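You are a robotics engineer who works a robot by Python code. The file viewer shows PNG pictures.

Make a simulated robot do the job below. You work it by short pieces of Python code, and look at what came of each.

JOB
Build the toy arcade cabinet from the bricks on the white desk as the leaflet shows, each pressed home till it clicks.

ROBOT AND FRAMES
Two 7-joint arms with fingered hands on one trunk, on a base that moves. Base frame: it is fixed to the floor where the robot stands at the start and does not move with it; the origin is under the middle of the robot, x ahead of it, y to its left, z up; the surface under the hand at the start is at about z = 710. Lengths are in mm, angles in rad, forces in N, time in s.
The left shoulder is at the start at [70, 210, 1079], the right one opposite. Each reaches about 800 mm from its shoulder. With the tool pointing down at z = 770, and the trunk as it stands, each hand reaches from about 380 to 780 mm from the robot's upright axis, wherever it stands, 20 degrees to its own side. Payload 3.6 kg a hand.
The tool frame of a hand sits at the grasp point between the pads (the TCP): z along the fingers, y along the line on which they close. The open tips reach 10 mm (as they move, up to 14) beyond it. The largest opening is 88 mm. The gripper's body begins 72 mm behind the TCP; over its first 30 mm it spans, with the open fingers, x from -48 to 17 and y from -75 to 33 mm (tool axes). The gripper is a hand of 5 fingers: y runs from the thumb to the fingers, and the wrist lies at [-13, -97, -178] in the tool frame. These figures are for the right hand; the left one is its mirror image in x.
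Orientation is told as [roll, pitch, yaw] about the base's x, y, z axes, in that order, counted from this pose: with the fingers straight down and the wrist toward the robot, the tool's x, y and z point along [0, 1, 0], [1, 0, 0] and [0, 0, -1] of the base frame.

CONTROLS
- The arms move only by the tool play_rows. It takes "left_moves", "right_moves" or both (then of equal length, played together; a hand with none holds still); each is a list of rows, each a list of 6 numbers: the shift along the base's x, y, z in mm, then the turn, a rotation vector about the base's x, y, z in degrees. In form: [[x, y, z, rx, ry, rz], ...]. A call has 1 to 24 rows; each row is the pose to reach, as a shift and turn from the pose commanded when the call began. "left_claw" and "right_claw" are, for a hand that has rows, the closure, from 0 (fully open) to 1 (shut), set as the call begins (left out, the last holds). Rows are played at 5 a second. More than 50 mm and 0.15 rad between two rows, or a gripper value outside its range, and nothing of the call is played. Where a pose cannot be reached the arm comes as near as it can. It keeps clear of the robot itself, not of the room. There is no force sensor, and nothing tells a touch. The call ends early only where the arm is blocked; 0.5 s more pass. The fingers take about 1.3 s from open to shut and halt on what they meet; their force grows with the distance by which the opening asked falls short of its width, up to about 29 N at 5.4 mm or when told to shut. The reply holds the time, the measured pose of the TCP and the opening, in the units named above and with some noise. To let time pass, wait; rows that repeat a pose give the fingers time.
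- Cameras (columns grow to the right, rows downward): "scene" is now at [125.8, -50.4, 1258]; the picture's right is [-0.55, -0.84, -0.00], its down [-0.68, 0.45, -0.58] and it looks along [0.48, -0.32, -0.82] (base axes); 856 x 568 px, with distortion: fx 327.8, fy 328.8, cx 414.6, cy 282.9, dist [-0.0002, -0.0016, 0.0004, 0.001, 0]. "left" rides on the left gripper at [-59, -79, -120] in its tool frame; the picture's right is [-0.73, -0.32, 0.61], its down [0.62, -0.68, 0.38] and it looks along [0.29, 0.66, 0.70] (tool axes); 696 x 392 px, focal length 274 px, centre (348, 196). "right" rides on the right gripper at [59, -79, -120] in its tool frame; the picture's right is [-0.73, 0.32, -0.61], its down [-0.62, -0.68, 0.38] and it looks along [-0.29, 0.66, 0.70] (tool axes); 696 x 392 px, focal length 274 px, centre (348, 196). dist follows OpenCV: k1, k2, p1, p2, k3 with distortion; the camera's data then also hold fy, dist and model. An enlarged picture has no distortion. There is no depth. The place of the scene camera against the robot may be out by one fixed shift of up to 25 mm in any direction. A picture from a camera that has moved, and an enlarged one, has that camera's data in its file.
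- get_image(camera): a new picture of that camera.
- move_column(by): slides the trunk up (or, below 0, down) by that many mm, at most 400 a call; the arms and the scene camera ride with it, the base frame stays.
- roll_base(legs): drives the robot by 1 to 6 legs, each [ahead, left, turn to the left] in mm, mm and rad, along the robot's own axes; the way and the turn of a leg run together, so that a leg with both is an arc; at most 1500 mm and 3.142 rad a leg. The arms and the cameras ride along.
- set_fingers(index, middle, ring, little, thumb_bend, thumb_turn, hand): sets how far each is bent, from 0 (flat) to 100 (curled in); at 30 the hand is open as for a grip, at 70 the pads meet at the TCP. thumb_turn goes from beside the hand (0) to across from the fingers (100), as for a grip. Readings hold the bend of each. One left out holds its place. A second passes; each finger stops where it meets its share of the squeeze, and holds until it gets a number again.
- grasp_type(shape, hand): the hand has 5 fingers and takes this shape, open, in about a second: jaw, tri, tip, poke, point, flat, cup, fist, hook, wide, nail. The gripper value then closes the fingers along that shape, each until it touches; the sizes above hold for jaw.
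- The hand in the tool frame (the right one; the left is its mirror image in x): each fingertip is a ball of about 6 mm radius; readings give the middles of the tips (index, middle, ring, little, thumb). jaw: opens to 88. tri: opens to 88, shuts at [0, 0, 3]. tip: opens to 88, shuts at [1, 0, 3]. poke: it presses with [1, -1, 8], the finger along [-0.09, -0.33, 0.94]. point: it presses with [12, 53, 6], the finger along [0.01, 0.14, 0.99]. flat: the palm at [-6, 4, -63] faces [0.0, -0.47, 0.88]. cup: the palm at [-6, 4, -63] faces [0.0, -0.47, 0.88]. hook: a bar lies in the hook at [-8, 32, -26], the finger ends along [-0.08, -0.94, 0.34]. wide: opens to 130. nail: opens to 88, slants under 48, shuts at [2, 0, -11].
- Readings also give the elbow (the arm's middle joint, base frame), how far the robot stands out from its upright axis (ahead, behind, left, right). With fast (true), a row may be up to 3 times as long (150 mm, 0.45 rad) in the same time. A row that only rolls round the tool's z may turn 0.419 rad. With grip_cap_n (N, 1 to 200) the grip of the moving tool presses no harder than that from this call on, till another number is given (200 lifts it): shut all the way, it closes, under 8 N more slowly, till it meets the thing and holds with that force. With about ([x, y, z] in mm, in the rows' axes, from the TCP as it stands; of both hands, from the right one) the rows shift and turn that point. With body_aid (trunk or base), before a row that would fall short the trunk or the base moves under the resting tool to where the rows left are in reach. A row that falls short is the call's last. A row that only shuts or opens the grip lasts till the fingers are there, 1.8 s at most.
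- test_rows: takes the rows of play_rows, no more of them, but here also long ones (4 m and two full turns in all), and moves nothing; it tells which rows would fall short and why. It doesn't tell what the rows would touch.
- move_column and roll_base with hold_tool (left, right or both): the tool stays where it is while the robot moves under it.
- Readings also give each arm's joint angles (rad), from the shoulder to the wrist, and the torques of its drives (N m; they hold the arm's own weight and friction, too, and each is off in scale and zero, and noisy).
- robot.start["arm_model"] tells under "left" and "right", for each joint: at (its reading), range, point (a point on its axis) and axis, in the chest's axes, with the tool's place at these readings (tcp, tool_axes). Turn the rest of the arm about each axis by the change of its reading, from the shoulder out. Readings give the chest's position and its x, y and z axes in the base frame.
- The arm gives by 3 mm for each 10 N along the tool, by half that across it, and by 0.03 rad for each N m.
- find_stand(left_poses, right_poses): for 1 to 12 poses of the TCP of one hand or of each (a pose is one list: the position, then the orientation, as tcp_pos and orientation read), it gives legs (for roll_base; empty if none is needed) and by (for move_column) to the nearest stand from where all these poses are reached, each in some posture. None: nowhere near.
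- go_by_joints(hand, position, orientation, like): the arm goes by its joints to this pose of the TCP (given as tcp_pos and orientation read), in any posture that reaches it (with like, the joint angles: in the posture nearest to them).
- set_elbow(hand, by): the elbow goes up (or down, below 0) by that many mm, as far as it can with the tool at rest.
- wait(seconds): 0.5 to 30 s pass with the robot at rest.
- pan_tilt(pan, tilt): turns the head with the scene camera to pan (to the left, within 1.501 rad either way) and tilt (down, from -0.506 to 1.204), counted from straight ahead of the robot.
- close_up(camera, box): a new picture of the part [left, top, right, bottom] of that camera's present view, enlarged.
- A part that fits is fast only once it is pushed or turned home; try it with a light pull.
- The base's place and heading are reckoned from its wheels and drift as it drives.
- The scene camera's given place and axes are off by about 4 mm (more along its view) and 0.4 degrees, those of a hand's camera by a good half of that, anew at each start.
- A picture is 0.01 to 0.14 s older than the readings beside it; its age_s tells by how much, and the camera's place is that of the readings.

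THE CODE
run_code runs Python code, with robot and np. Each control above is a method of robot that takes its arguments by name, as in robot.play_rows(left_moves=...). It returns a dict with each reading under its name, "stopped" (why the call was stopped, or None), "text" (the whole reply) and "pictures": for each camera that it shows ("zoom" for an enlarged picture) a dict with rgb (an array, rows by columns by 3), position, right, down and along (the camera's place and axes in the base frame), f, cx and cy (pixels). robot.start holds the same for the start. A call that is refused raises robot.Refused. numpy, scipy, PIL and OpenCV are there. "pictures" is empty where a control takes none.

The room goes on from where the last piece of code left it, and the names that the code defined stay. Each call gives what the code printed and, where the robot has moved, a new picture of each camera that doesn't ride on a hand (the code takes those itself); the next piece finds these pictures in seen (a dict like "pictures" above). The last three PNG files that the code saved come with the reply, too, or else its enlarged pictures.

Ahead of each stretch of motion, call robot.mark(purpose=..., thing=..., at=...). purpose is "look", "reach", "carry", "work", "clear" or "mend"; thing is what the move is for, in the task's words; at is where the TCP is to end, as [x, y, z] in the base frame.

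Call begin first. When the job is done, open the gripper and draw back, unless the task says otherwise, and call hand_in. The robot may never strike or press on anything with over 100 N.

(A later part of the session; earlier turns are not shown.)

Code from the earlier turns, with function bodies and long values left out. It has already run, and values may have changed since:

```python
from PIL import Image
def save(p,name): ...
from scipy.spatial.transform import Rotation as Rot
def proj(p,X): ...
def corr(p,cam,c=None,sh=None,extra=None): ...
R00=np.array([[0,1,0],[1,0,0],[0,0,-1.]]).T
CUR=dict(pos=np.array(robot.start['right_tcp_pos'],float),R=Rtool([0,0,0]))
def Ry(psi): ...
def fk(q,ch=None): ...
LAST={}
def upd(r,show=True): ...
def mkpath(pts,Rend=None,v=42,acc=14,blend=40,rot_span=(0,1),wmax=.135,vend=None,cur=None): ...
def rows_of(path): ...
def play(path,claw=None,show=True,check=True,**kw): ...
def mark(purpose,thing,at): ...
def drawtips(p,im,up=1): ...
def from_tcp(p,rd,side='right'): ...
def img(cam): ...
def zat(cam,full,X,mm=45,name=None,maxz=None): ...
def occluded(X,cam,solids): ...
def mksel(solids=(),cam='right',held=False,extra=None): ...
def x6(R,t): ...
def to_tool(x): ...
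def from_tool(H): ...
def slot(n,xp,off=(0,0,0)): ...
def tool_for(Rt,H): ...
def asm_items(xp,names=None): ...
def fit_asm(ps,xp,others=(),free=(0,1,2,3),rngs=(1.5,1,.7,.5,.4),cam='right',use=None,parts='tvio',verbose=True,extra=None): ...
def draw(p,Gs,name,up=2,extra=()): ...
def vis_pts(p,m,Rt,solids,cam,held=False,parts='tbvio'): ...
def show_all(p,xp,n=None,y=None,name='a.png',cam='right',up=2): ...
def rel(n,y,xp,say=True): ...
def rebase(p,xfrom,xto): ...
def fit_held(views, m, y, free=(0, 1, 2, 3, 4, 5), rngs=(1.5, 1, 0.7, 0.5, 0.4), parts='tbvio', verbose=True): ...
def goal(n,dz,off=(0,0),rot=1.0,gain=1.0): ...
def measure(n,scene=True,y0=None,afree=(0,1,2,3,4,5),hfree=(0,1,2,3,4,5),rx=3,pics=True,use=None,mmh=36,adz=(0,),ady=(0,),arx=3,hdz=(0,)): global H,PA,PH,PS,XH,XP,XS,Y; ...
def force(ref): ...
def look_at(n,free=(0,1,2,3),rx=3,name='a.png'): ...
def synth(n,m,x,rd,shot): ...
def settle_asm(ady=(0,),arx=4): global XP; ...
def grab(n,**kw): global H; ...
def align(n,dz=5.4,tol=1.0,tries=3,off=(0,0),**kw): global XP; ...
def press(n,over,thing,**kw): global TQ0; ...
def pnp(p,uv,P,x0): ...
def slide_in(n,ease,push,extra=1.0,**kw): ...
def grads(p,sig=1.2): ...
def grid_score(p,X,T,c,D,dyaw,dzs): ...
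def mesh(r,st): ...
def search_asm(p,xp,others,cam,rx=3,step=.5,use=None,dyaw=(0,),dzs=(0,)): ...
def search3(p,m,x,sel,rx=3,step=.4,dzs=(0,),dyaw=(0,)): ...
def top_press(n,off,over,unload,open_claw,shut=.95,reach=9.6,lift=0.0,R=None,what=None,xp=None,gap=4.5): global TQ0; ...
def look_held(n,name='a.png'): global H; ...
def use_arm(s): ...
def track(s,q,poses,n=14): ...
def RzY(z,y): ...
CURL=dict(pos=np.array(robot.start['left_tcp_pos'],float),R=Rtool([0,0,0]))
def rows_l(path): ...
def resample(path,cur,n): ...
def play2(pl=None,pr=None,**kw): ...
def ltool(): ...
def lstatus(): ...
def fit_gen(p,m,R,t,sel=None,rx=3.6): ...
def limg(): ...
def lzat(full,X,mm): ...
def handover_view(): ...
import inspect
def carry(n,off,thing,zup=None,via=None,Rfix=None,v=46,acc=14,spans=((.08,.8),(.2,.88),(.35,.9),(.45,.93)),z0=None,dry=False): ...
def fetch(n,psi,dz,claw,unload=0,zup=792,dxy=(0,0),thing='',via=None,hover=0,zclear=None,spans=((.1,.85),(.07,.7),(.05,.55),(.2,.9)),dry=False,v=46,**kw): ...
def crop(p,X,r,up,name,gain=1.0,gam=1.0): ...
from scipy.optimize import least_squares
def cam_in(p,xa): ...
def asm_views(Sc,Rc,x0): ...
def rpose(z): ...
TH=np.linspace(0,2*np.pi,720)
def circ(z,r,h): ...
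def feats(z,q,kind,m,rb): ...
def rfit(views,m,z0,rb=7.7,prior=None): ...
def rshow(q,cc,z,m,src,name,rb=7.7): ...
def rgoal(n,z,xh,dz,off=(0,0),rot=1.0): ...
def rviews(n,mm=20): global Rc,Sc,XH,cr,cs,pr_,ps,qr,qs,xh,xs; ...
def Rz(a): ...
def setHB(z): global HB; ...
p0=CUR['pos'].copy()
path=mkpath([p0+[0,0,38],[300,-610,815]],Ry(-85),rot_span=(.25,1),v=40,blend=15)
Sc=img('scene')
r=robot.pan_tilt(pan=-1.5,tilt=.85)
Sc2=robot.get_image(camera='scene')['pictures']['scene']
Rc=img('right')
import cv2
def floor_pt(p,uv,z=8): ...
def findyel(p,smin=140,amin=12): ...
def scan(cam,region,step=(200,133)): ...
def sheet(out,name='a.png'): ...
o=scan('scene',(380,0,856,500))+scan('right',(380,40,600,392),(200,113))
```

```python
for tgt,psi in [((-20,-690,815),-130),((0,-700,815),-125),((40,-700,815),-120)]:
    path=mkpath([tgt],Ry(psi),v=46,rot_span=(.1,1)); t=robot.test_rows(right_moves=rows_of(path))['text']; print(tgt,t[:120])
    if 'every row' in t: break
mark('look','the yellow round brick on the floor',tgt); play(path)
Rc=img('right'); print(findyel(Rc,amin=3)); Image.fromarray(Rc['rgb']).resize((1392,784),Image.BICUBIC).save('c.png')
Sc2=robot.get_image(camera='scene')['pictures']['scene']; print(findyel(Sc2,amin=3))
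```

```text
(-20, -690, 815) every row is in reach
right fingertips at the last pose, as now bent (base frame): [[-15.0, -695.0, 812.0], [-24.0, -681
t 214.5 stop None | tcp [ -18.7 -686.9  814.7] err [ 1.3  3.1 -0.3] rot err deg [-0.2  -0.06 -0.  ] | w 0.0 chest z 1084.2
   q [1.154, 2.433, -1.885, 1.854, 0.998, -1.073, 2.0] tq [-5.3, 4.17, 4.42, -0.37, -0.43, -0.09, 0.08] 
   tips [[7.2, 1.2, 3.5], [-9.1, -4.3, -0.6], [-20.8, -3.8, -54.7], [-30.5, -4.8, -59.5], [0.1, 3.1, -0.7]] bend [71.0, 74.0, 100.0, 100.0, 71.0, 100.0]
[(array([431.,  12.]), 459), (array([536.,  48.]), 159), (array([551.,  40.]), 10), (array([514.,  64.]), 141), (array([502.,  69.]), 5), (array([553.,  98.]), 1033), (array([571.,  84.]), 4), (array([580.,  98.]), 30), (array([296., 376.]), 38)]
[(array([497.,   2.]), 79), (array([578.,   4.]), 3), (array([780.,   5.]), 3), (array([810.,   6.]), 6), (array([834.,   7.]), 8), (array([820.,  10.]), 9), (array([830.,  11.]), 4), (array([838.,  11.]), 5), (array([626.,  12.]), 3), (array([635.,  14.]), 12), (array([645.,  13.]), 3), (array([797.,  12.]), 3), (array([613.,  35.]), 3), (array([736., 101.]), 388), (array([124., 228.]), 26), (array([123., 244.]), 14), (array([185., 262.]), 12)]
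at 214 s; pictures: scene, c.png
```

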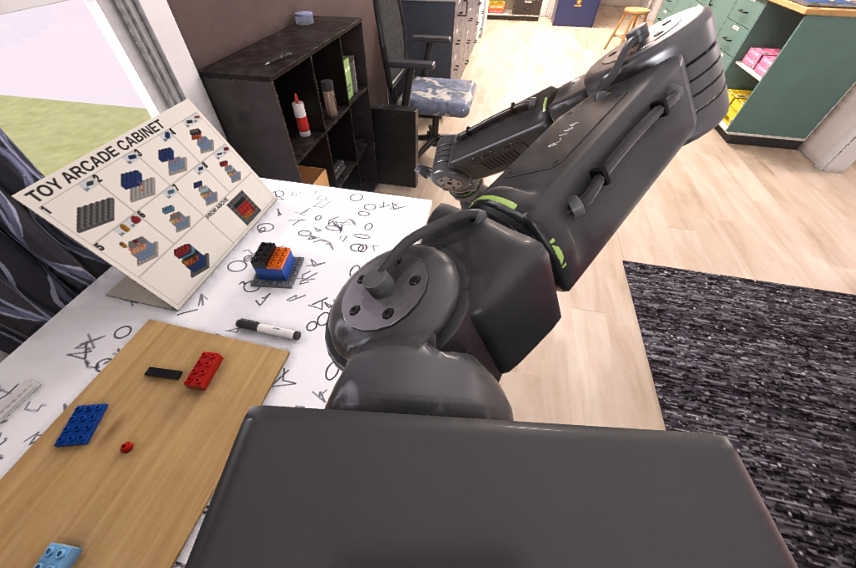

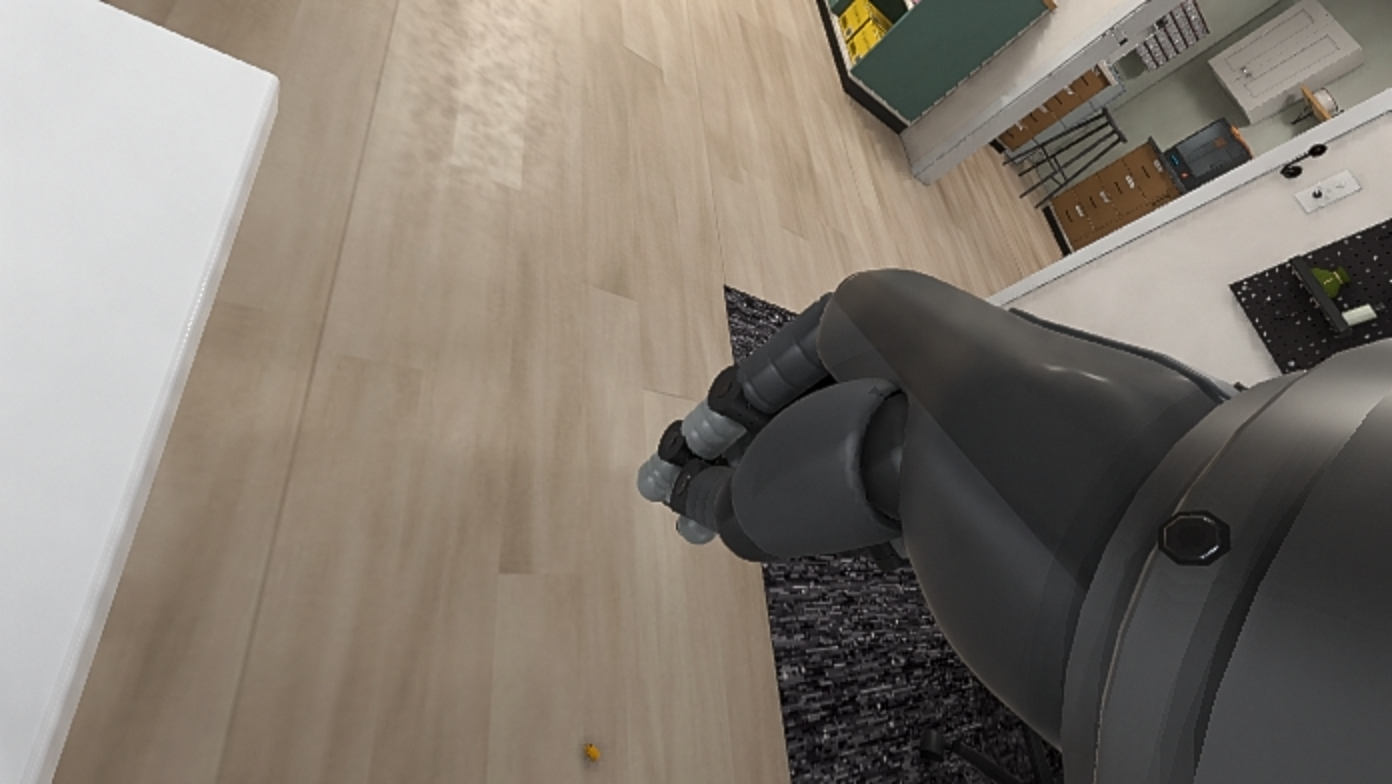

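```python
X=floor_pt(Rc,(296,376),7.7); print(X)
p=robot.close_up(camera='right',box=[238,327,354,392])['pictures']['zoom']; save(p,'a.png'); print(findyel(p),p['f'])
p2=robot.close_up(camera='right',box=[380,250,632,392])['pictures']['zoom']; save(p2,'b.png')
for uv in [(362,143),(394,392),(466,372),(500,390),(530,370),(139,38),(28,392)]: print(uv,floor_pt(Rc,uv,0).round(0),floor_pt(Rc,uv,709).round(0))
print(robot.start['text'][:3000])
```

```text
[-374.15 -452.63    7.7 ]
[(array([348., 297.]), 1544)] 1646.1
(362, 143) [ -984. -1430.     0.] [-179. -848.  709.]
(394, 392) [-773. -262.    0.] [-128. -567.  709.]
(466, 372) [-1273.  -164.     0.] [-249. -543.  709.]
(500, 390) [-1519.     3.     0.] [-308. -503.  709.]
(530, 370) [-1934.    45.     0.] [-408. -493.  709.]
(139, 38) [   42. -1685.     0.] [  69. -910.  709.]
(28, 392) [ 204. -620.    0.] [ 108. -653.  709.]
t: 0.0
left_tcp_pos: [562.7, -82.5, 1118.3]
left_orientation: [0.002, 0.003, -0.001]
left_width: 87.5
left_shape: jaw
left_bend: [30.0, 30.0, 30.0, 30.0, 30.0, 97.0]
left_fingertips: [[-5.3, 48.8, 1.0], [8.2, 50.0, 2.9], [23.2, 50.5, -0.4], [36.2, 47.8, -16.4], [-0.6, -50.2, 0.5]]
left_joint angles: [2.178, 0.014, -1.728, 1.183, 1.593, -1.41, 1.171]
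left_joint torques: [19.33, 2.16, 5.27, -2.76, -0.37, 0.22, 0.17]
left_elbow: [325.9, 189.6, 1250.4]
right_tcp_pos: [343.8, -394.3, 990.1]
right_orientation: [0.003, 0.003, -0.001]
right_width: 87.3
right_shape: jaw
right_bend: [30.0, 30.0, 30.0, 30.0, 30.0, 97.0]
right_fingertips: [[5.1, 48.5, 1.5], [-9.3, 50.4, 3.0], [-22.6, 50.3, 0.0], [-35.5, 48.0, -15.4], [0.3, -49.9, 0.7]]
right_joint angles: [-1.114, 1.225, 1.587, 2.381, 1.496, -1.412, 0.469]
right_joint torques: [2.07, 3.45, 4.38, -0.04, -0.21, 0.63, 0.04]
right_elbow: [0.4, -509.4, 1045.0]
trunk travel left (down, up): [-615.0, 325.0]
robot x, y, heading: [3.0, -1.2, -0.004]
stands out: [627.0, 267.0, 267.0, 573.0]
chest position: [1.8, -1.4, 1079.1]
chest axes: [[1.0, 0.0, -0.002], [0.0, 1.0, 0.0018], [0.002, -0.0018, 1.0]]
head pan, tilt: [-0.579, 0.953]
at 214 s; pictures: a.png, b.png
```

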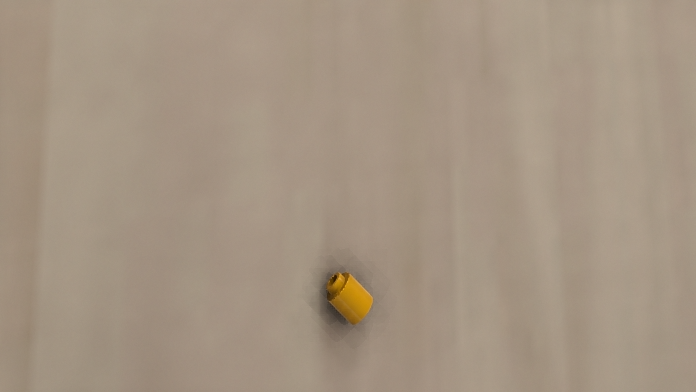

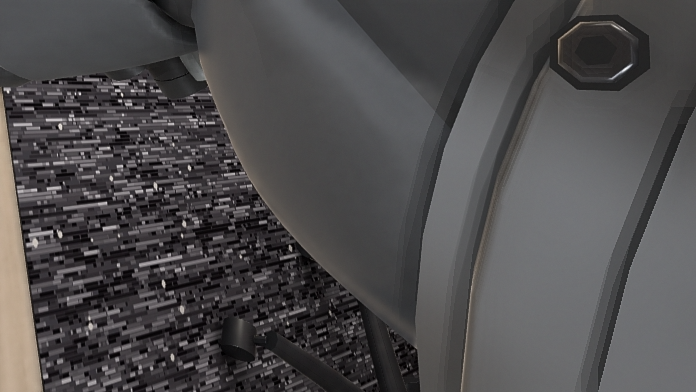

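```python
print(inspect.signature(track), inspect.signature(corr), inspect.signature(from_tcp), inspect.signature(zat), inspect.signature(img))
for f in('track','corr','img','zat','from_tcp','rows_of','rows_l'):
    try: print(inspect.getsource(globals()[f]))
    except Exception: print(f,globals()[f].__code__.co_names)
pz=zat('right',Rc,X,60)
cc=crop(pz,X,60,10,'a.png'); print(cc,findyel(pz))
mark('look','room to back away',CUR['pos'])
r=robot.pan_tilt(pan=1.5,tilt=.85); upd(r,False)
Sc2=robot.get_image(camera='scene')['pictures']['scene']; Image.fromarray(Sc2['rgb']).resize((1712,1136),Image.BICUBIC).save('b.png')
```

```text
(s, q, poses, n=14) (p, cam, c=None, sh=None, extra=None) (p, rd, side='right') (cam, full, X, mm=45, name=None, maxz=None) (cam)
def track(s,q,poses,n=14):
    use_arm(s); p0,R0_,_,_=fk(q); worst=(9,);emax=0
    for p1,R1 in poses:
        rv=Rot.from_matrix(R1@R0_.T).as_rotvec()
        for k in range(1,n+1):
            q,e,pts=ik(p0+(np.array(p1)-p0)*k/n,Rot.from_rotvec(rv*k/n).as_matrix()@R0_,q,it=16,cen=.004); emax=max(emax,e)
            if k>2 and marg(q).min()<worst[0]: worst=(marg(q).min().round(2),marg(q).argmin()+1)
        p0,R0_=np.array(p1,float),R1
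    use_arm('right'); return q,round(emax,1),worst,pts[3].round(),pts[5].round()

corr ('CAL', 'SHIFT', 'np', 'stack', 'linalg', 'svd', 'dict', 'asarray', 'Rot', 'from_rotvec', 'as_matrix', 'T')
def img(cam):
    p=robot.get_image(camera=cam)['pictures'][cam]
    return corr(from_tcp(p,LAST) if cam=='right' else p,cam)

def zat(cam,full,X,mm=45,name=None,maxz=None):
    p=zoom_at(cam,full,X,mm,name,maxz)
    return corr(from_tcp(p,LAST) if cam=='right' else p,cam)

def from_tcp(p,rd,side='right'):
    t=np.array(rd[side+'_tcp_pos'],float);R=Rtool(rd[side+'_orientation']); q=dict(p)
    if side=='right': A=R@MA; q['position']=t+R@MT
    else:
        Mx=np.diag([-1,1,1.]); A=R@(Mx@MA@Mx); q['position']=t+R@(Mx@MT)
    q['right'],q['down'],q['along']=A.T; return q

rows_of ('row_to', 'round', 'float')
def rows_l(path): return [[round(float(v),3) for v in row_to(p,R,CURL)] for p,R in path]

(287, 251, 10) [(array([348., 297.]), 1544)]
at 217 s; pictures: scene, a.png, b.png
```

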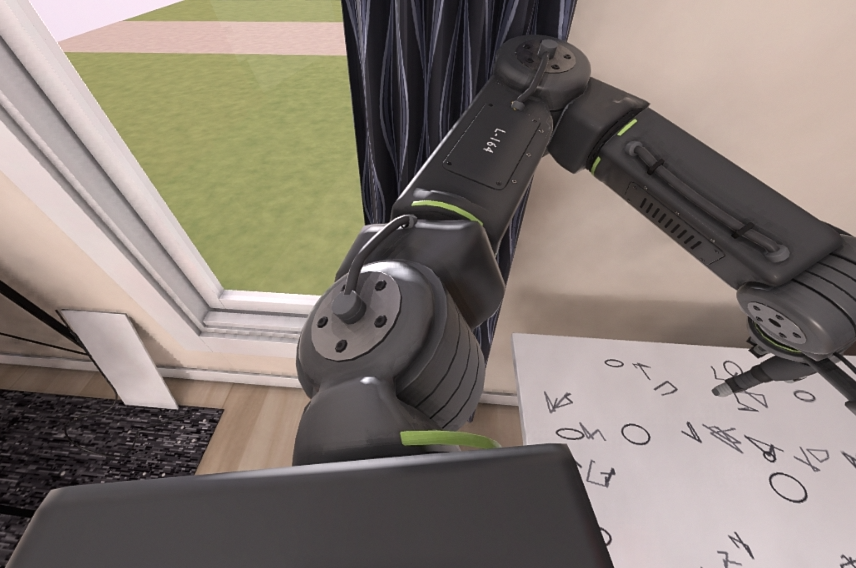

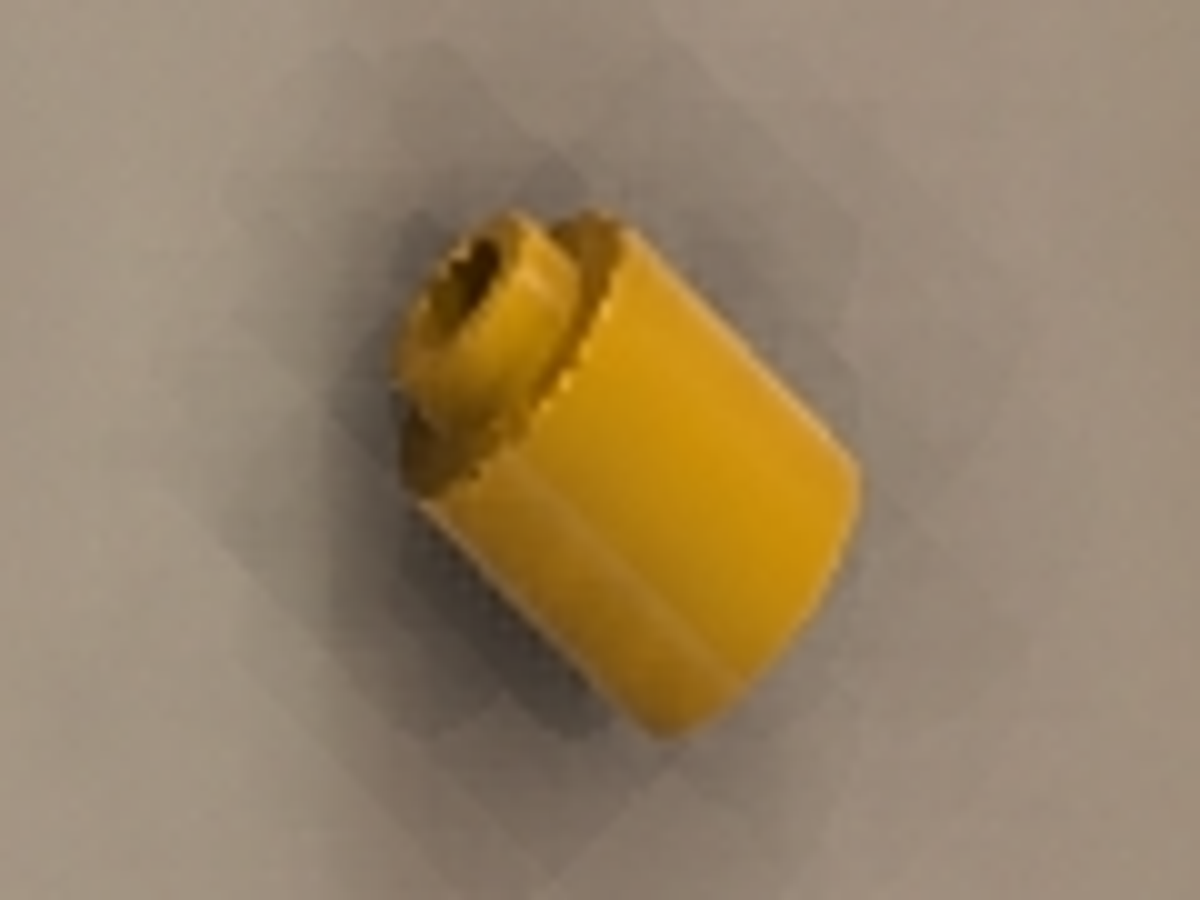

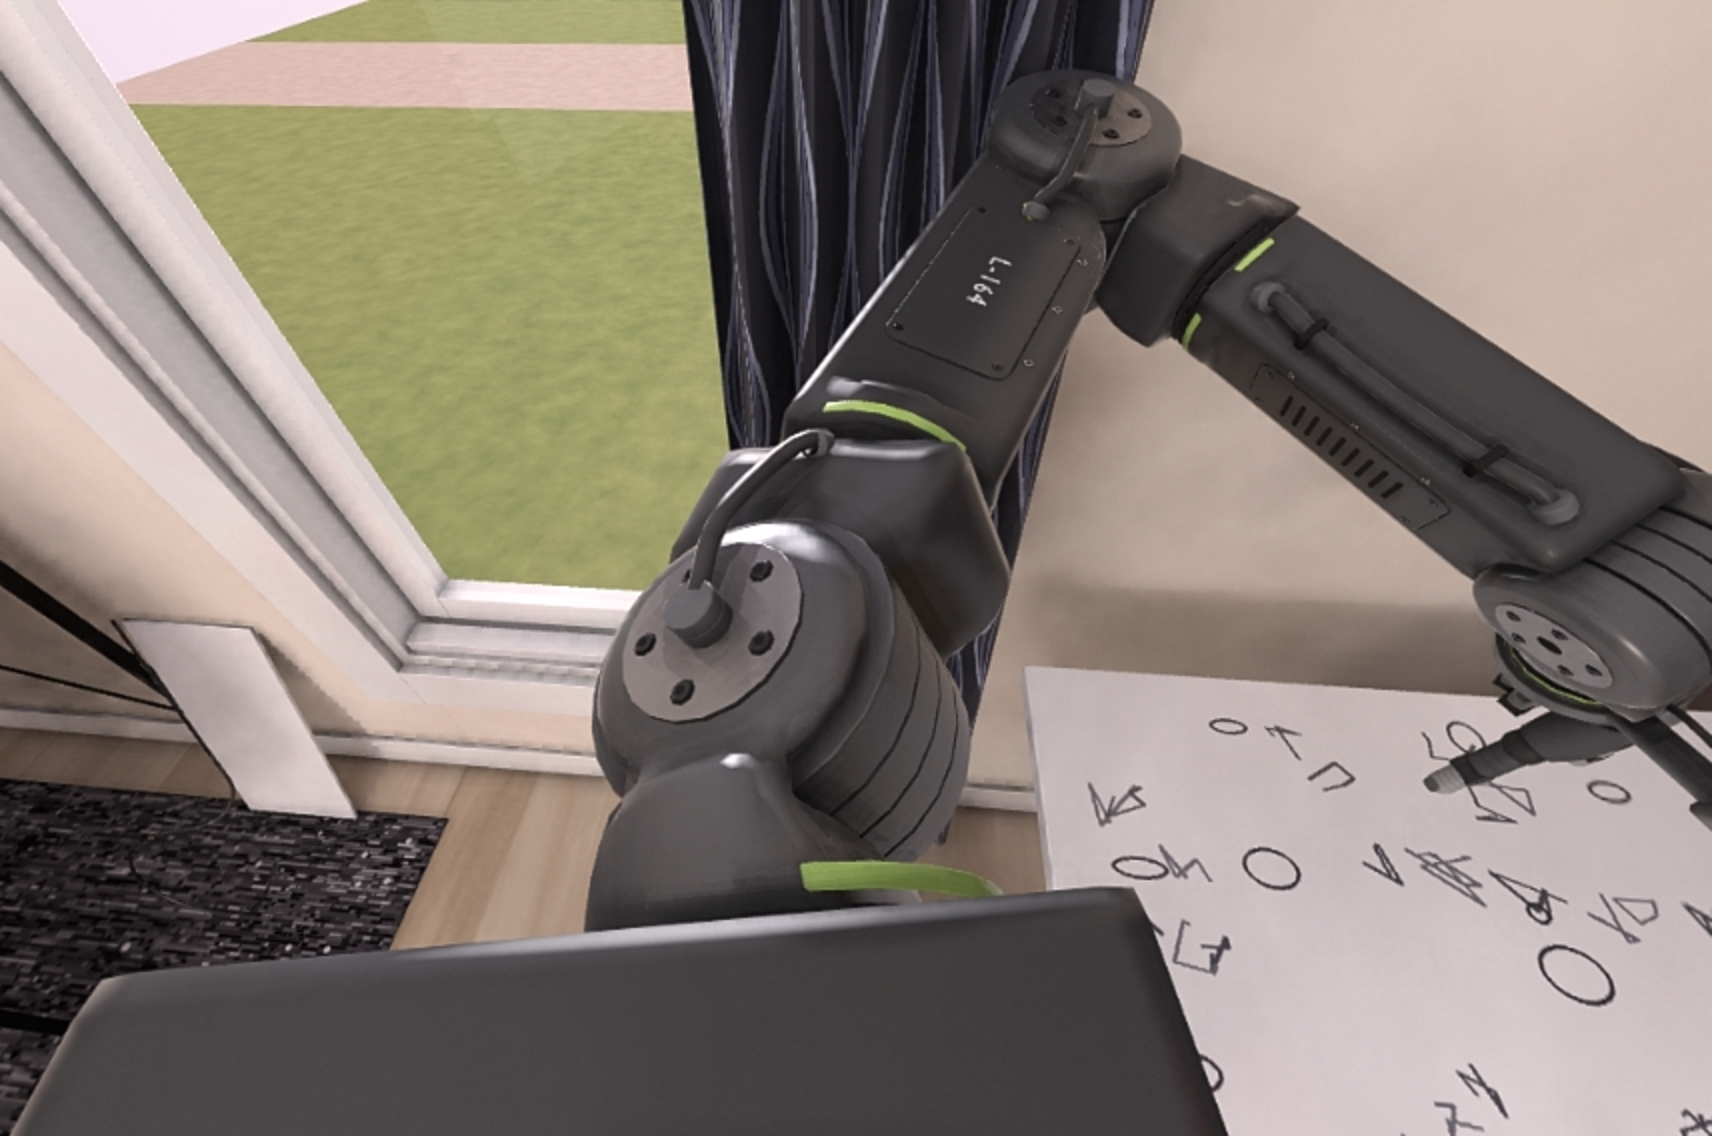

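```python
for nm,uv in dict(wall1=(590,775),wall2=(330,757),wall3=(1000,810),wall0=(10,728),lean1=(355,817),lean2=(250,808),rugc=(445,820),rug2=(392,948),tripod=(65,1025),curtain=(945,840)).items(): print(nm,floor_pt(Sc2,np.array(uv)/2,0).round(0))
print('desk corner',floor_pt(Sc2,(513,334),709).round(0))
def fl(u,v): return floor_pt(pz,(cc[0]-.5+u/10,cc[1]-.5+v/10),7.7)
a1,a2=fl(630,232),fl(858,470); b1,b2=fl(425,505),fl(655,738)
s=(a1+b1-a2-b2)/2; print(s,np.linalg.norm(s),np.degrees(np.arctan2(s[1],s[0])), (a1+b1+a2+b2)/4, np.linalg.norm(a1-b1))
SY=s/np.linalg.norm(s); XY=(a1+b1+a2+b2)/4+SY*2.2
```

```text
wall1 [-383.  685.    0.]
wall2 [-924.  764.    0.]
wall3 [425. 554.   0.]
wall0 [-1630.   882.     0.]
lean1 [-823.  633.    0.]
lean2 [-1035.   666.     0.]
rugc [-647.  614.    0.]
rug2 [-670.  398.    0.]
tripod [-1153.   325.     0.]
curtain [307. 505.   0.]
desk corner [282. 437. 709.]
[ 10.92 -14.71   0.  ] 18.323193592184605 -53.40388939239692 [-375.5  -450.83    7.7 ] 15.859532963594594
at 217 s; pictures: none, as the robot has not moved
```

```python
ql=np.array(LAST['left_joint angles']); qr_=np.array(LAST['right_joint angles'])
def Rp(psi,pitch=0,roll=0): return Rz(np.radians(psi))@Rot.from_euler('xy',[roll,pitch],degrees=True).as_matrix()@R00
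for tg,ps_,pt in [((420,120,920),-10,0),((460,100,900),-10,-30),((480,120,900),0,-45),((450,180,880),0,-50),((500,60,900),-20,-20)]:
    print(tg,ps_,pt,track('left',ql,[(tg,Rp(ps_,pt))]))
print(track('right',qr_,[((250,-560,840),Ry(-70)),((443,-277,830),Ry(0)),((443,-277,612),Ry(0))]))
print(robot.find_stand(right_poses=[[-375,-451,12,0,0,np.radians(-53)]])['text'])
```

```text
(420, 120, 920) -10 0 (array([ 2.14,  0.82, -2.13,  2.42,  1.05, -1.12,  1.57]), np.float64(0.0), (np.float64(0.09), np.int64(4)), array([ 269.,  419., 1194.]), array([ 327.,  149., 1098.]))
(460, 100, 900) -10 -30 (array([ 2.05,  0.61, -2.43,  2.49,  0.13, -1.36,  2.19]), np.float64(0.0), (np.float64(0.02), np.int64(4)), array([ 312.,  372., 1185.]), array([ 292.,  142., 1005.]))
(480, 120, 900) 0 -45 (array([ 1.23,  0.85, -1.77,  2.45, -0.35, -1.41,  1.69]), np.float64(79.7), (np.float64(0.0), np.int64(3)), array([ 279.,  423., 1003.]), array([281., 134., 958.]))
(450, 180, 880) 0 -50 (array([ 0.44,  1.07, -1.14,  2.49, -0.71, -1.3 ,  1.54]), np.float64(5.0), (np.float64(0.0), np.int64(4)), array([153., 468., 935.]), array([252., 193., 920.]))
(500, 60, 900) -20 -20 (array([ 1.77,  0.74, -1.98,  2.26,  0.45, -1.06,  1.61]), np.float64(0.0), (np.float64(0.23), np.int64(4)), array([ 312.,  398., 1122.]), array([ 362.,  124., 1034.]))
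(array([ 0.4 ,  1.04, -1.12,  1.82,  0.21, -0.79,  1.19]), np.float64(0.0), (np.float64(0.08), np.int64(4)), array([ 151., -460.,  926.]), array([ 346., -290.,  790.]))
legs: [[-150.0, -75.0, 0.0]]
by: -600.0
at 217 s; pictures: scene
```

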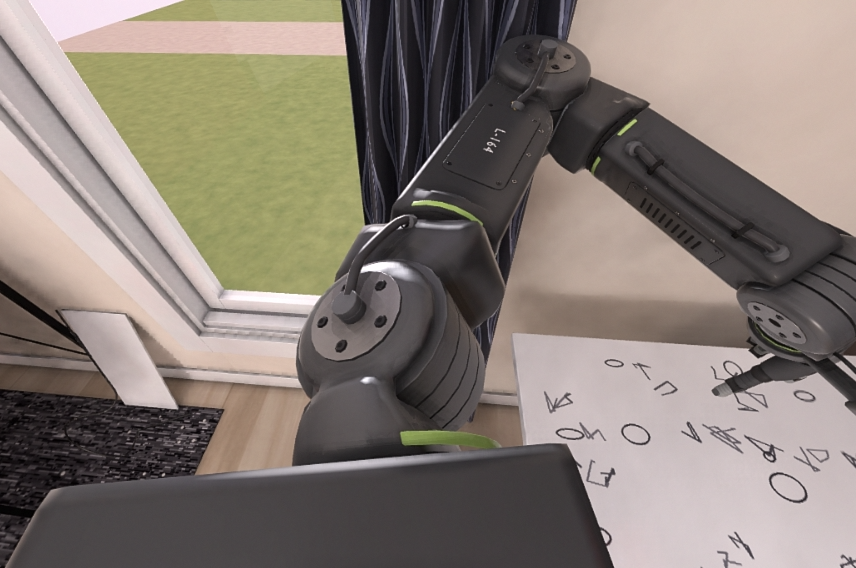

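```python
pr=mkpath([[230,-560,835],[473,-215,815]],Ry(3),v=48,blend=80,rot_span=(0,.95))
pl=mkpath([[480,120,900]],Rp(-10,-10),v=25,cur=CURL); print(len(pr),len(pl))
n=len(pr); pl_full=pl+[pl[-1]]*(n-len(pl))
print(robot.test_rows(left_moves=rows_l(pl_full[:24]),right_moves=rows_of(pr[:24]))['text'])
def arc(dx,dy,th):
    A=np.array([[np.sin(th),-(1-np.cos(th))],[1-np.cos(th),np.sin(th)]])/th; v=np.linalg.solve(A,[dx,dy]); return [float(v[0]),float(v[1]),float(th)]
legs=[[-200.,0.,0.],arc(-253,61,np.radians(-58))]; print(legs)
th=legs[1][2]
for s in np.linspace(.2,1,5):
    t=th*s; A=np.array([[np.sin(t),-(1-np.cos(t))],[1-np.cos(t),np.sin(t)]])/th; b=np.array([-197,0])+A@legs[1][:2]
    c=[b+Rz(t)[:2,:2]@np.array(k) for k in((267,267),(267,-267),(-267,-267),(-267,267))]
    print(b.round(0),np.degrees(t).round(0),'brick dist',np.linalg.norm(b-XY[:2]).round(0),[k.round(0) for k in c])
```

```text
22 7
every row is in reach
left fingertips at the last pose, as now bent (base frame): [[522.0, 106.0, 906.0], [526.0, 120.0, 905.0], [468.0, 145.0, 946.0], [468.0, 155.0, 951.0], [433.0, 129.0, 890.0]]
right fingertips at the last pose, as now bent (base frame): [[474.0, -208.0, 812.0], [469.0, -224.0, 816.0], [470.0, -236.0, 870.0], [470.0, -246.0, 874.0], [476.0, -215.0, 815.0]]
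[[-200.0, 0.0, 0.0], [-261.891861982614, -72.35505924093903, -1.0122909661567112]]
[-250.   -9.] -12.0 brick dist 460.0 [array([ 65., 199.]), array([ -43., -324.]), array([-566., -217.]), array([-458.,  306.])]
[-305.   -7.] -23.0 brick dist 451.0 [array([ 46., 133.]), array([-164., -358.]), array([-655., -147.]), array([-445.,  343.])]
[-357.    5.] -35.0 brick dist 458.0 [array([14., 72.]), array([-291., -366.]), array([-729.,  -61.]), array([-424.,  377.])]
[-407.   29.] -46.0 brick dist 482.0 [array([-29.,  19.]), array([-416., -349.]), array([-784.,   38.]), array([-397.,  406.])]
[-450.   61.] -58.0 brick dist 519.0 [array([-82., -24.]), array([-535., -307.]), array([-818.,  146.]), array([-365.,  429.])]
at 217 s; pictures: scene
```

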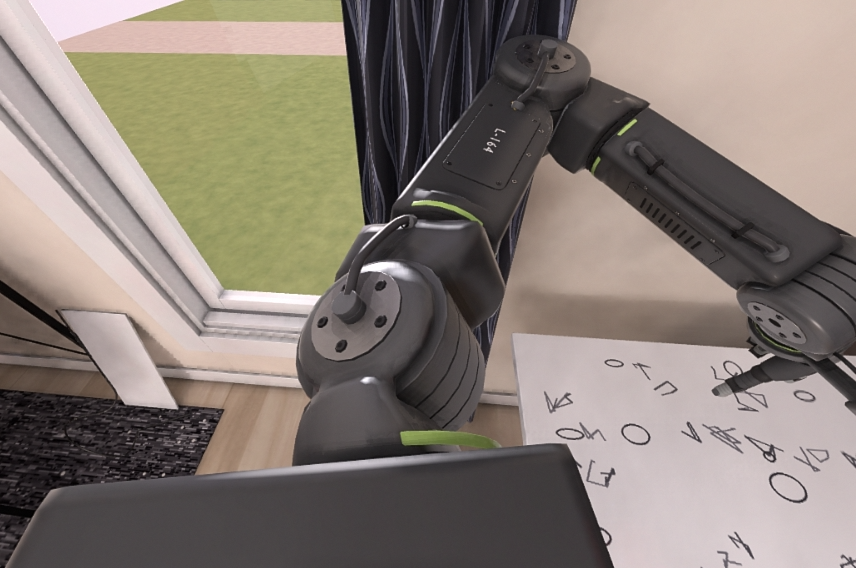

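```python
robot.mark(purpose='mend',thing='fetch the yellow round brick from the floor',at=[-375,-451,12])
play2(pl_full,pr,right_claw=.55)
print(LAST['left_elbow'],LAST['right_elbow'],LAST['stands out'])
r=robot.pan_tilt(pan=-0.579,tilt=0.953); upd(r,False)
SREF=img('scene'); BREF=np.array(LAST['robot x, y, heading']); print(BREF,SREF['position'])
```

```text
t 223.0 stop None | tcp [ 470.6 -213.8  816.5] err [-2.4  1.2  1.5] rot err deg [-0.02  0.34 -0.31] | w 38.9 chest z 1084.5
   q [1.138, 1.129, -1.4, 2.227, 0.703, -1.21, 1.169] tq [8.28, 2.43, 5.28, 1.52, -0.38, 0.36, 0.03] 
   tips [[7.5, 25.6, 2.7], [-7.3, 25.4, 2.9], [-20.9, -5.8, -46.9], [-29.6, -7.4, -51.7], [0.6, -27.4, 2.2]] bend [52.0, 53.0, 95.0, 96.0, 54.0, 100.0]
LEFT tcp [478.1 121.8 898.8] err [-1.9  1.8 -1.2] [-0.1   0.11  0.24] w 81.1 q [1.88, 0.873, -2.005, 2.33, 0.719, -1.143, 1.559] 
   tips [[-7.7, 45.7, 2.7], [7.4, 46.6, 4.1], [20.3, -5.5, -46.5], [31.2, -6.8, -51.3], [0.0, -47.2, 1.7]] [32.0, 33.0, 95.0, 96.0, 34.0, 98.0]
[279.6, 427.9, 1140.4] [214.7, -473.9, 1018.7] [539.0, 267.0, 499.0, 542.0]
[ 3.  -1.2 -0. ] [ 137.7   -46.16 1261.99]
at 225 s; pictures: scene
```

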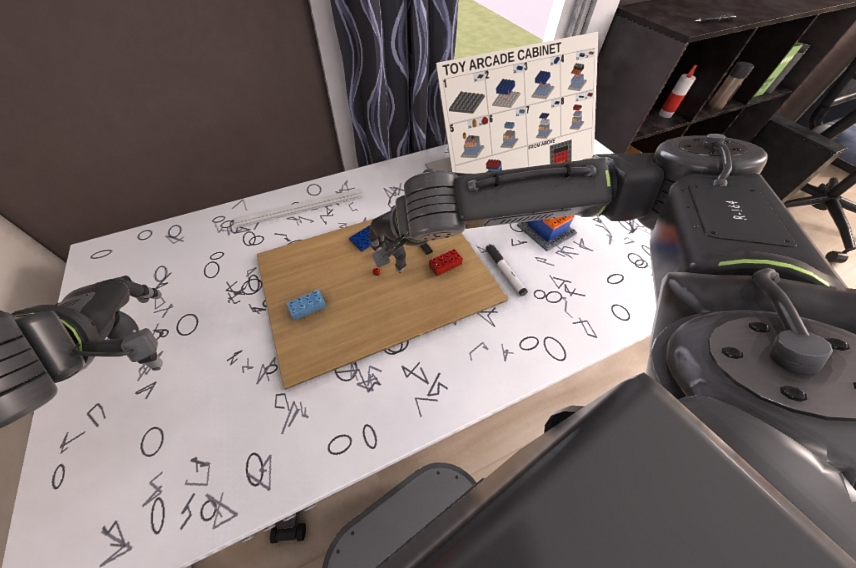

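```python
def ride(b0,b1,dz=0):
    Q=Rz(b1[2]-b0[2])
    for C in(CUR,CURL):
        C['pos']=Q@(C['pos']-[b0[0],b0[1],0])+[b1[0],b1[1],dz]; C['R']=Q@C['R']
b0=np.array(LAST['robot x, y, heading'])
r=robot.roll_base(legs=legs); print(r['stopped']); ride(b0,np.array(r['robot x, y, heading'])); upd(r); lstatus()
print(LAST['robot x, y, heading'],LAST['left_elbow'],LAST['stands out'])
Sc=img('scene'); Rc=img('right'); print(findyel(Sc,amin=3),findyel(Rc,amin=3)); Image.fromarray(Rc['rgb']).resize((1392,784),Image.BICUBIC).save('c.png')
```

```text
None
t 229.8 stop None | tcp [-377.2 -455.4  816.1] err [-2.8  -0.39  1.1 ] rot err deg [ 0.14  0.1  -0.42] | w 38.9 chest z 1083.0
   q [1.138, 1.131, -1.4, 2.227, 0.703, -1.21, 1.171] tq [8.67, 2.05, 5.11, 1.16, -0.32, 0.4, 0.01] 
   tips [[7.5, 25.6, 2.7], [-7.3, 25.4, 2.9], [-20.9, -5.8, -46.9], [-29.6, -7.4, -51.7], [0.6, -27.4, 2.2]] bend [52.0, 53.0, 95.0, 96.0, 54.0, 100.0]
LEFT tcp [ -92.5 -272.   900.3] err [0.88 0.53 0.3 ] [0.09 0.16 0.07] w 81.1 q [1.88, 0.874, -2.004, 2.33, 0.719, -1.143, 1.557] 
   tips [[-7.7, 45.7, 2.7], [7.4, 46.6, 4.1], [20.3, -5.5, -46.5], [31.2, -6.8, -51.3], [0.0, -47.2, 1.7]] [32.0, 33.0, 95.0, 96.0, 34.0, 98.0]
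[-461.7, 53.9, -0.978] [49.7, 63.5, 1139.5] [538.0, 267.0, 499.0, 542.0]
[(array([838.,  29.]), 3), (array([654.,  44.]), 483), (array([ 32., 181.]), 8), (array([403., 392.]), 25)] [(array([326.,   2.]), 3), (array([337.,  16.]), 3), (array([694.,  32.]), 25), (array([648.,  30.]), 5), (array([652.,  34.]), 7), (array([655.,  39.]), 13), (array([694.,  41.]), 4), (array([650.,  51.]), 16), (array([646.,  52.]), 3), (array([656.,  68.]), 15), (array([651.,  69.]), 3), (array([646.,  83.]), 37), (array([655.,  83.]), 13), (array([593.,  98.]), 5), (array([630., 144.]), 4), (array([625., 146.]), 8), (array([621., 148.]), 10), (array([587., 166.]), 79), (array([159., 324.]), 65)]
at 230 s; pictures: scene, c.png
```

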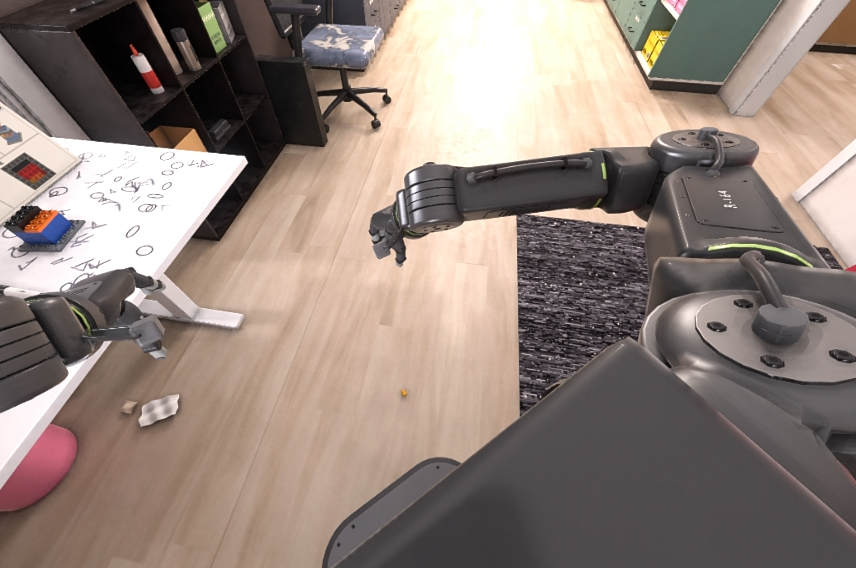

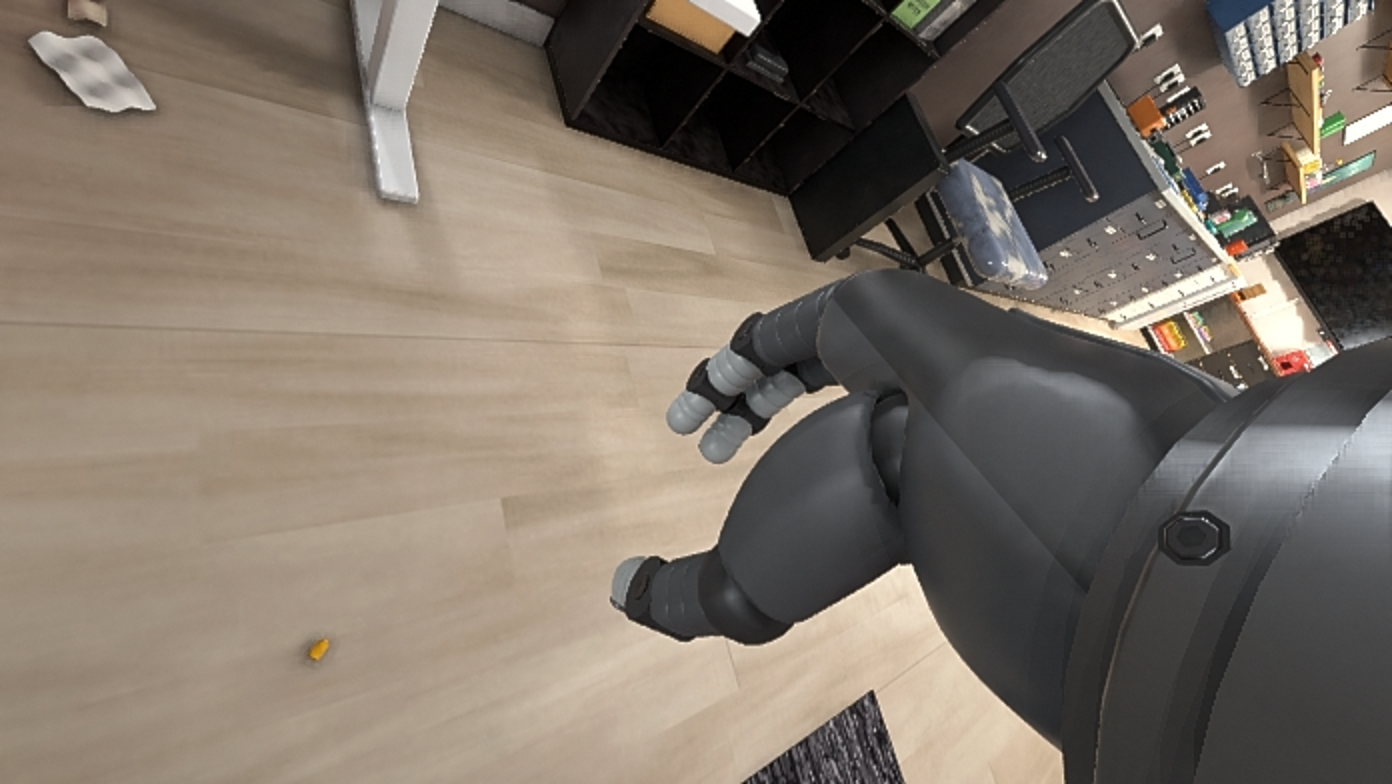

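```python
e1,e2=floor_pt(Sc,(247,158),709),floor_pt(Sc,(2,488),709); print(e1,e2)
nrm=np.cross(e2-e1,[0,0,1]); nrm/=np.linalg.norm(nrm); print('elbow centre to desk edge',(e1-np.array(LAST['left_elbow']))@nrm,'left hand',(e1-np.array(LAST['left_tcp_pos']))@nrm)
print(floor_pt(Sc,(403,392),7.7),floor_pt(Rc,(159,324),7.7))
X=floor_pt(Rc,(159,324),7.7)
for uv in [(140,410),(130,408),(60,440)]: print(floor_pt(Sc,uv,10).round(0))
print(robot.test_rows(right_moves=rows_of([(np.array([X[0],X[1],10.]),Ry(-53))]))['text'])
b=np.array(LAST['robot x, y, heading'])
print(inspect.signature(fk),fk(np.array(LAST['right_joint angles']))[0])
```

```text
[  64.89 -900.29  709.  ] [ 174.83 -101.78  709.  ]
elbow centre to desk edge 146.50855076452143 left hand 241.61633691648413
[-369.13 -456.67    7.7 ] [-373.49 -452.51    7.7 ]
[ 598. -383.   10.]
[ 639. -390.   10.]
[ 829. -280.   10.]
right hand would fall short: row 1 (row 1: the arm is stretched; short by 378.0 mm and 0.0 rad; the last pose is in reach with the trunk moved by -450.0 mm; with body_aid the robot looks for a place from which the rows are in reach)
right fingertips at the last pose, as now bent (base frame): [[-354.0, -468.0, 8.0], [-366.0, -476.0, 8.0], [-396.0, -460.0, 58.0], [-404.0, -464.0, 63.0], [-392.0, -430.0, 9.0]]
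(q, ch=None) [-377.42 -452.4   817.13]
at 230 s; pictures: scene
```

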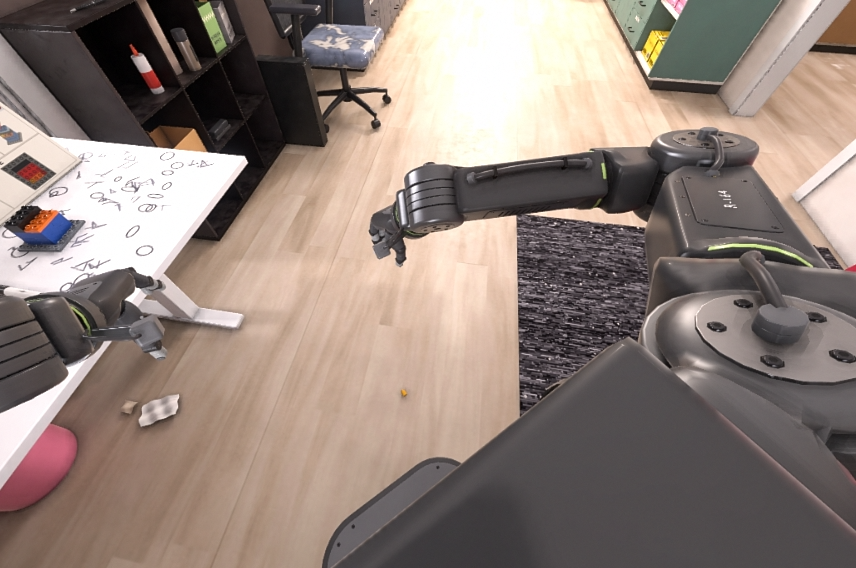

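```python
robot.mark(purpose='mend',thing='pick the yellow round brick up from the floor',at=[float(X[0]),float(X[1]),11.])
r=robot.grasp_type(shape='tip',hand='right'); upd(r)
def column(by):
    z0=LAST['chest position'][2]; r=robot.move_column(by=by); dz=r['chest position'][2]-z0; print('column',dz,r['stopped'])
    CUR['pos']=CUR['pos']+[0,0,dz]; CURL['pos']=CURL['pos']+[0,0,dz]; upd(r); return r
r=column(-400)
if not r['stopped']: r=column(-140)
lstatus()
Rc=img('right'); print(findyel(Rc,amin=20))
```

```text
t 230.7 stop None | tcp [-376.8 -455.5  815.9] err [-2.4  -0.49  0.9 ] rot err deg [ 0.18  0.14 -0.42] | w 83.2 chest z 1083.0
   q [1.138, 1.129, -1.4, 2.227, 0.703, -1.21, 1.171] tq [8.39, 1.96, 5.3, 1.59, -0.37, 0.3, 0.06] 
   tips [[-0.7, 49.5, 2.1], [-6.5, -4.0, -36.3], [-20.9, -5.8, -46.9], [-29.6, -7.4, -51.7], [0.2, -49.6, 1.6]] bend [31.0, 92.0, 95.0, 96.0, 30.0, 98.0]
column -396.9 None
t 236.6 stop None | tcp [-376.7 -453.5  417.1] err [-2.3   1.51 -1.  ] rot err deg [ 0.14  0.1  -0.42] | w 83.2 chest z 686.1
   q [1.129, 1.127, -1.391, 2.224, 0.702, -1.21, 1.168] tq [8.09, 1.78, 5.0, 1.37, -0.42, 0.41, 0.06] 
   tips [[-0.7, 49.5, 2.1], [-8.1, -3.1, -40.5], [-20.9, -5.8, -46.9], [-29.6, -7.4, -51.7], [0.2, -49.6, 1.6]] bend [31.0, 93.0, 95.0, 96.0, 34.0, 98.0]
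column -140.70000000000005 None
t 238.9 stop None | tcp [-375.1 -453.8  277.8] err [-0.7   1.21  0.4 ] rot err deg [ 0.14  0.1  -0.42] | w 83.2 chest z 545.4
   q [1.134, 1.127, -1.393, 2.225, 0.707, -1.211, 1.166] tq [8.48, 2.17, 5.36, 1.43, -0.36, 0.3, 0.0] 
   tips [[-0.7, 49.5, 2.1], [-8.1, -3.1, -40.5], [-20.9, -5.8, -46.9], [-29.6, -7.4, -51.7], [0.2, -49.6, 1.6]] bend [31.0, 93.0, 95.0, 96.0, 34.0, 98.0]
LEFT tcp [ -92.5 -272.   361.4] err [ 0.88  0.53 -1.  ] [0.09 0.16 0.07] w 81.1 q [1.878, 0.876, -2.0, 2.328, 0.723, -1.145, 1.553] 
   tips [[-7.7, 45.7, 2.7], [7.4, 46.6, 4.1], [20.3, -5.5, -46.5], [31.2, -6.8, -51.3], [0.0, -47.2, 1.7]] [32.0, 33.0, 95.0, 96.0, 34.0, 98.0]
[(array([623., 152.]), 100), (array([212., 301.]), 257)]
at 239 s; pictures: scene
```

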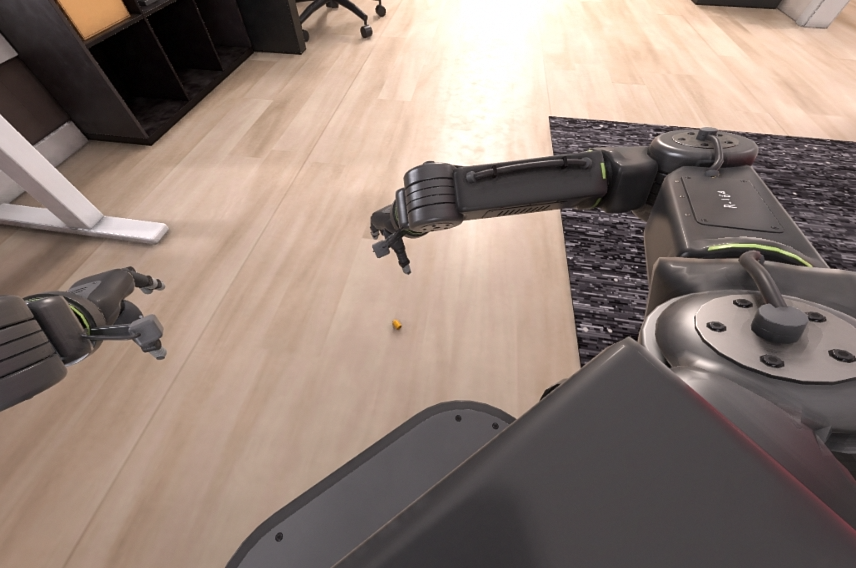

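```python
def ymask(p,near,smin=150):
    hsv=cv2.cvtColor(p['rgb'],cv2.COLOR_RGB2HSV); m=((hsv[...,0]>=12)&(hsv[...,0]<=32)&(hsv[...,1]>smin)&(hsv[...,2]>25)).astype(np.uint8)
    m=cv2.morphologyEx(m,cv2.MORPH_CLOSE,np.ones((5,5),np.uint8)); m=cv2.morphologyEx(m,cv2.MORPH_OPEN,np.ones((3,3),np.uint8))
    n,lab,st,cen=cv2.connectedComponentsWithStats(m); u=proj(p,np.array(near,float))[0]
    i=min(range(1,n),key=lambda i:np.linalg.norm(cen[i]-u)/np.sqrt(st[i,4])); return (lab==i).astype(np.uint8)
def cyl_polys(p,c,ax,h=19.2,rb=7.7):
    ax=ax/np.linalg.norm(ax); e1=np.cross(ax,[.01,.02,1]); e1/=np.linalg.norm(e1); e2=np.cross(ax,e1); a=TH[::10]
    ring=lambda r,s: c+ax*s+r*(np.outer(np.cos(a),e1)+np.outer(np.sin(a),e2))
    return [cv2.convexHull(proj(p,np.vstack(k)).astype(np.float32)) for k in([ring(rb,-h/2),ring(rb,h/2)],[ring(4.63,h/2),ring(4.63,h/2+4.35)])]
def fit_cyl(views,c0,yaw0,pitch0=0.,free=(0,1,3),smin=150,name='a.png',h=19.2):
    C=[]
    for p in views:
        k=max(cv2.findContours(ymask(p,c0,smin),cv2.RETR_EXTERNAL,cv2.CHAIN_APPROX_NONE)[0],key=len)[:,0].astype(float); C.append(k[::max(1,len(k)//120)])
    x0=np.r_[c0,yaw0,pitch0]; free=list(free)
    axf=lambda x:np.array([np.cos(x[3])*np.cos(x[4]),np.sin(x[3])*np.cos(x[4]),np.sin(x[4])])
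    def res(v):
        x=x0.copy(); x[free]=v; out=[]
        for p,k in zip(views,C):
            P=cyl_polys(p,x[:3],axf(x),h); mm=np.linalg.norm(p['position']-x[:3])/p['f']
            out+=[(max(cv2.pointPolygonTest(q,(float(a),float(b)),True) for q in P)-.5)*mm for a,b in k]
        return np.array(out)
    st=np.array([.05,.05,.05,.004,.004])[free]; v=x0[free]
    for fs in(2,.4,.15): v=least_squares(res,v,jac=lambda z:np.array([(res(z+e)-res(z-e))/(2*e.sum()) for e in np.diag(st)]).T,loss='cauchy',f_scale=fs,x_scale=st*20).x
    x=x0.copy(); x[free]=v; rr_=res(v); print('cyl centre',x[:3],'yaw',np.degrees(x[3]).round(1),'pitch',np.degrees(x[4]).round(1),'med',np.median(abs(rr_)).round(2),'in',(abs(rr_)<.4).mean().round(2))
    for p,nm in zip(views,[name,'b.png']):
        im=p['rgb'].copy(); im=cv2.resize(im,None,fx=2,fy=2,interpolation=cv2.INTER_CUBIC)
        for q in cyl_polys(p,x[:3],axf(x),h): cv2.polylines(im,[((q+.25)*2).round().astype(np.int32)],True,(0,0,255),1)
        Image.fromarray(drawtips(p,im,2)).save(nm)
    return x
X=floor_pt(Rc,(212,301),7.7); pz=zat('right',Rc,X,30)
xc=fit_cyl([pz],X,np.radians(-53))
sx=np.array([np.cos(xc[3]),np.sin(xc[3]),0]); g=xc[:3]+sx*2.2; psi=np.degrees(xc[3])
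path=mkpath([[g[0],g[1],120],[g[0],g[1],38]],Ry(psi),v=44,vend=8,rot_span=(0,.7)); play(path,claw=.52)
Rc=img('right'); pz=zat('right',Rc,xc[:3],30); xc=fit_cyl([pz],xc[:3],xc[3],free=(0,1,2,3))
```

```text
cyl centre [-374.55 -451.49    7.7 ] yaw -53.0 pitch 0.0 med 0.2 in 0.7
t 242.0 stop None | tcp [-375.2 -452.6   37.4] err [-1.97  0.64 -0.6 ] rot err deg [ 0.18  0.14 -0.26] | w 42.2 chest z 542.9
   q [0.73, 0.845, -1.541, 1.656, 0.154, -0.791, 1.405] tq [9.07, 2.76, 4.18, 2.11, -0.26, 0.26, -0.01] 
   tips [[0.1, 26.8, 3.4], [-7.8, -2.7, -39.1], [-20.9, -6.4, -46.2], [-31.3, -7.1, -50.5], [0.1, -27.9, 1.8]] bend [51.0, 93.0, 95.0, 96.0, 50.0, 100.0]
cyl centre [-376.52 -452.85    4.88] yaw -53.1 pitch 0.0 med 0.1 in 0.64
at 242 s; pictures: scene, a.png
```

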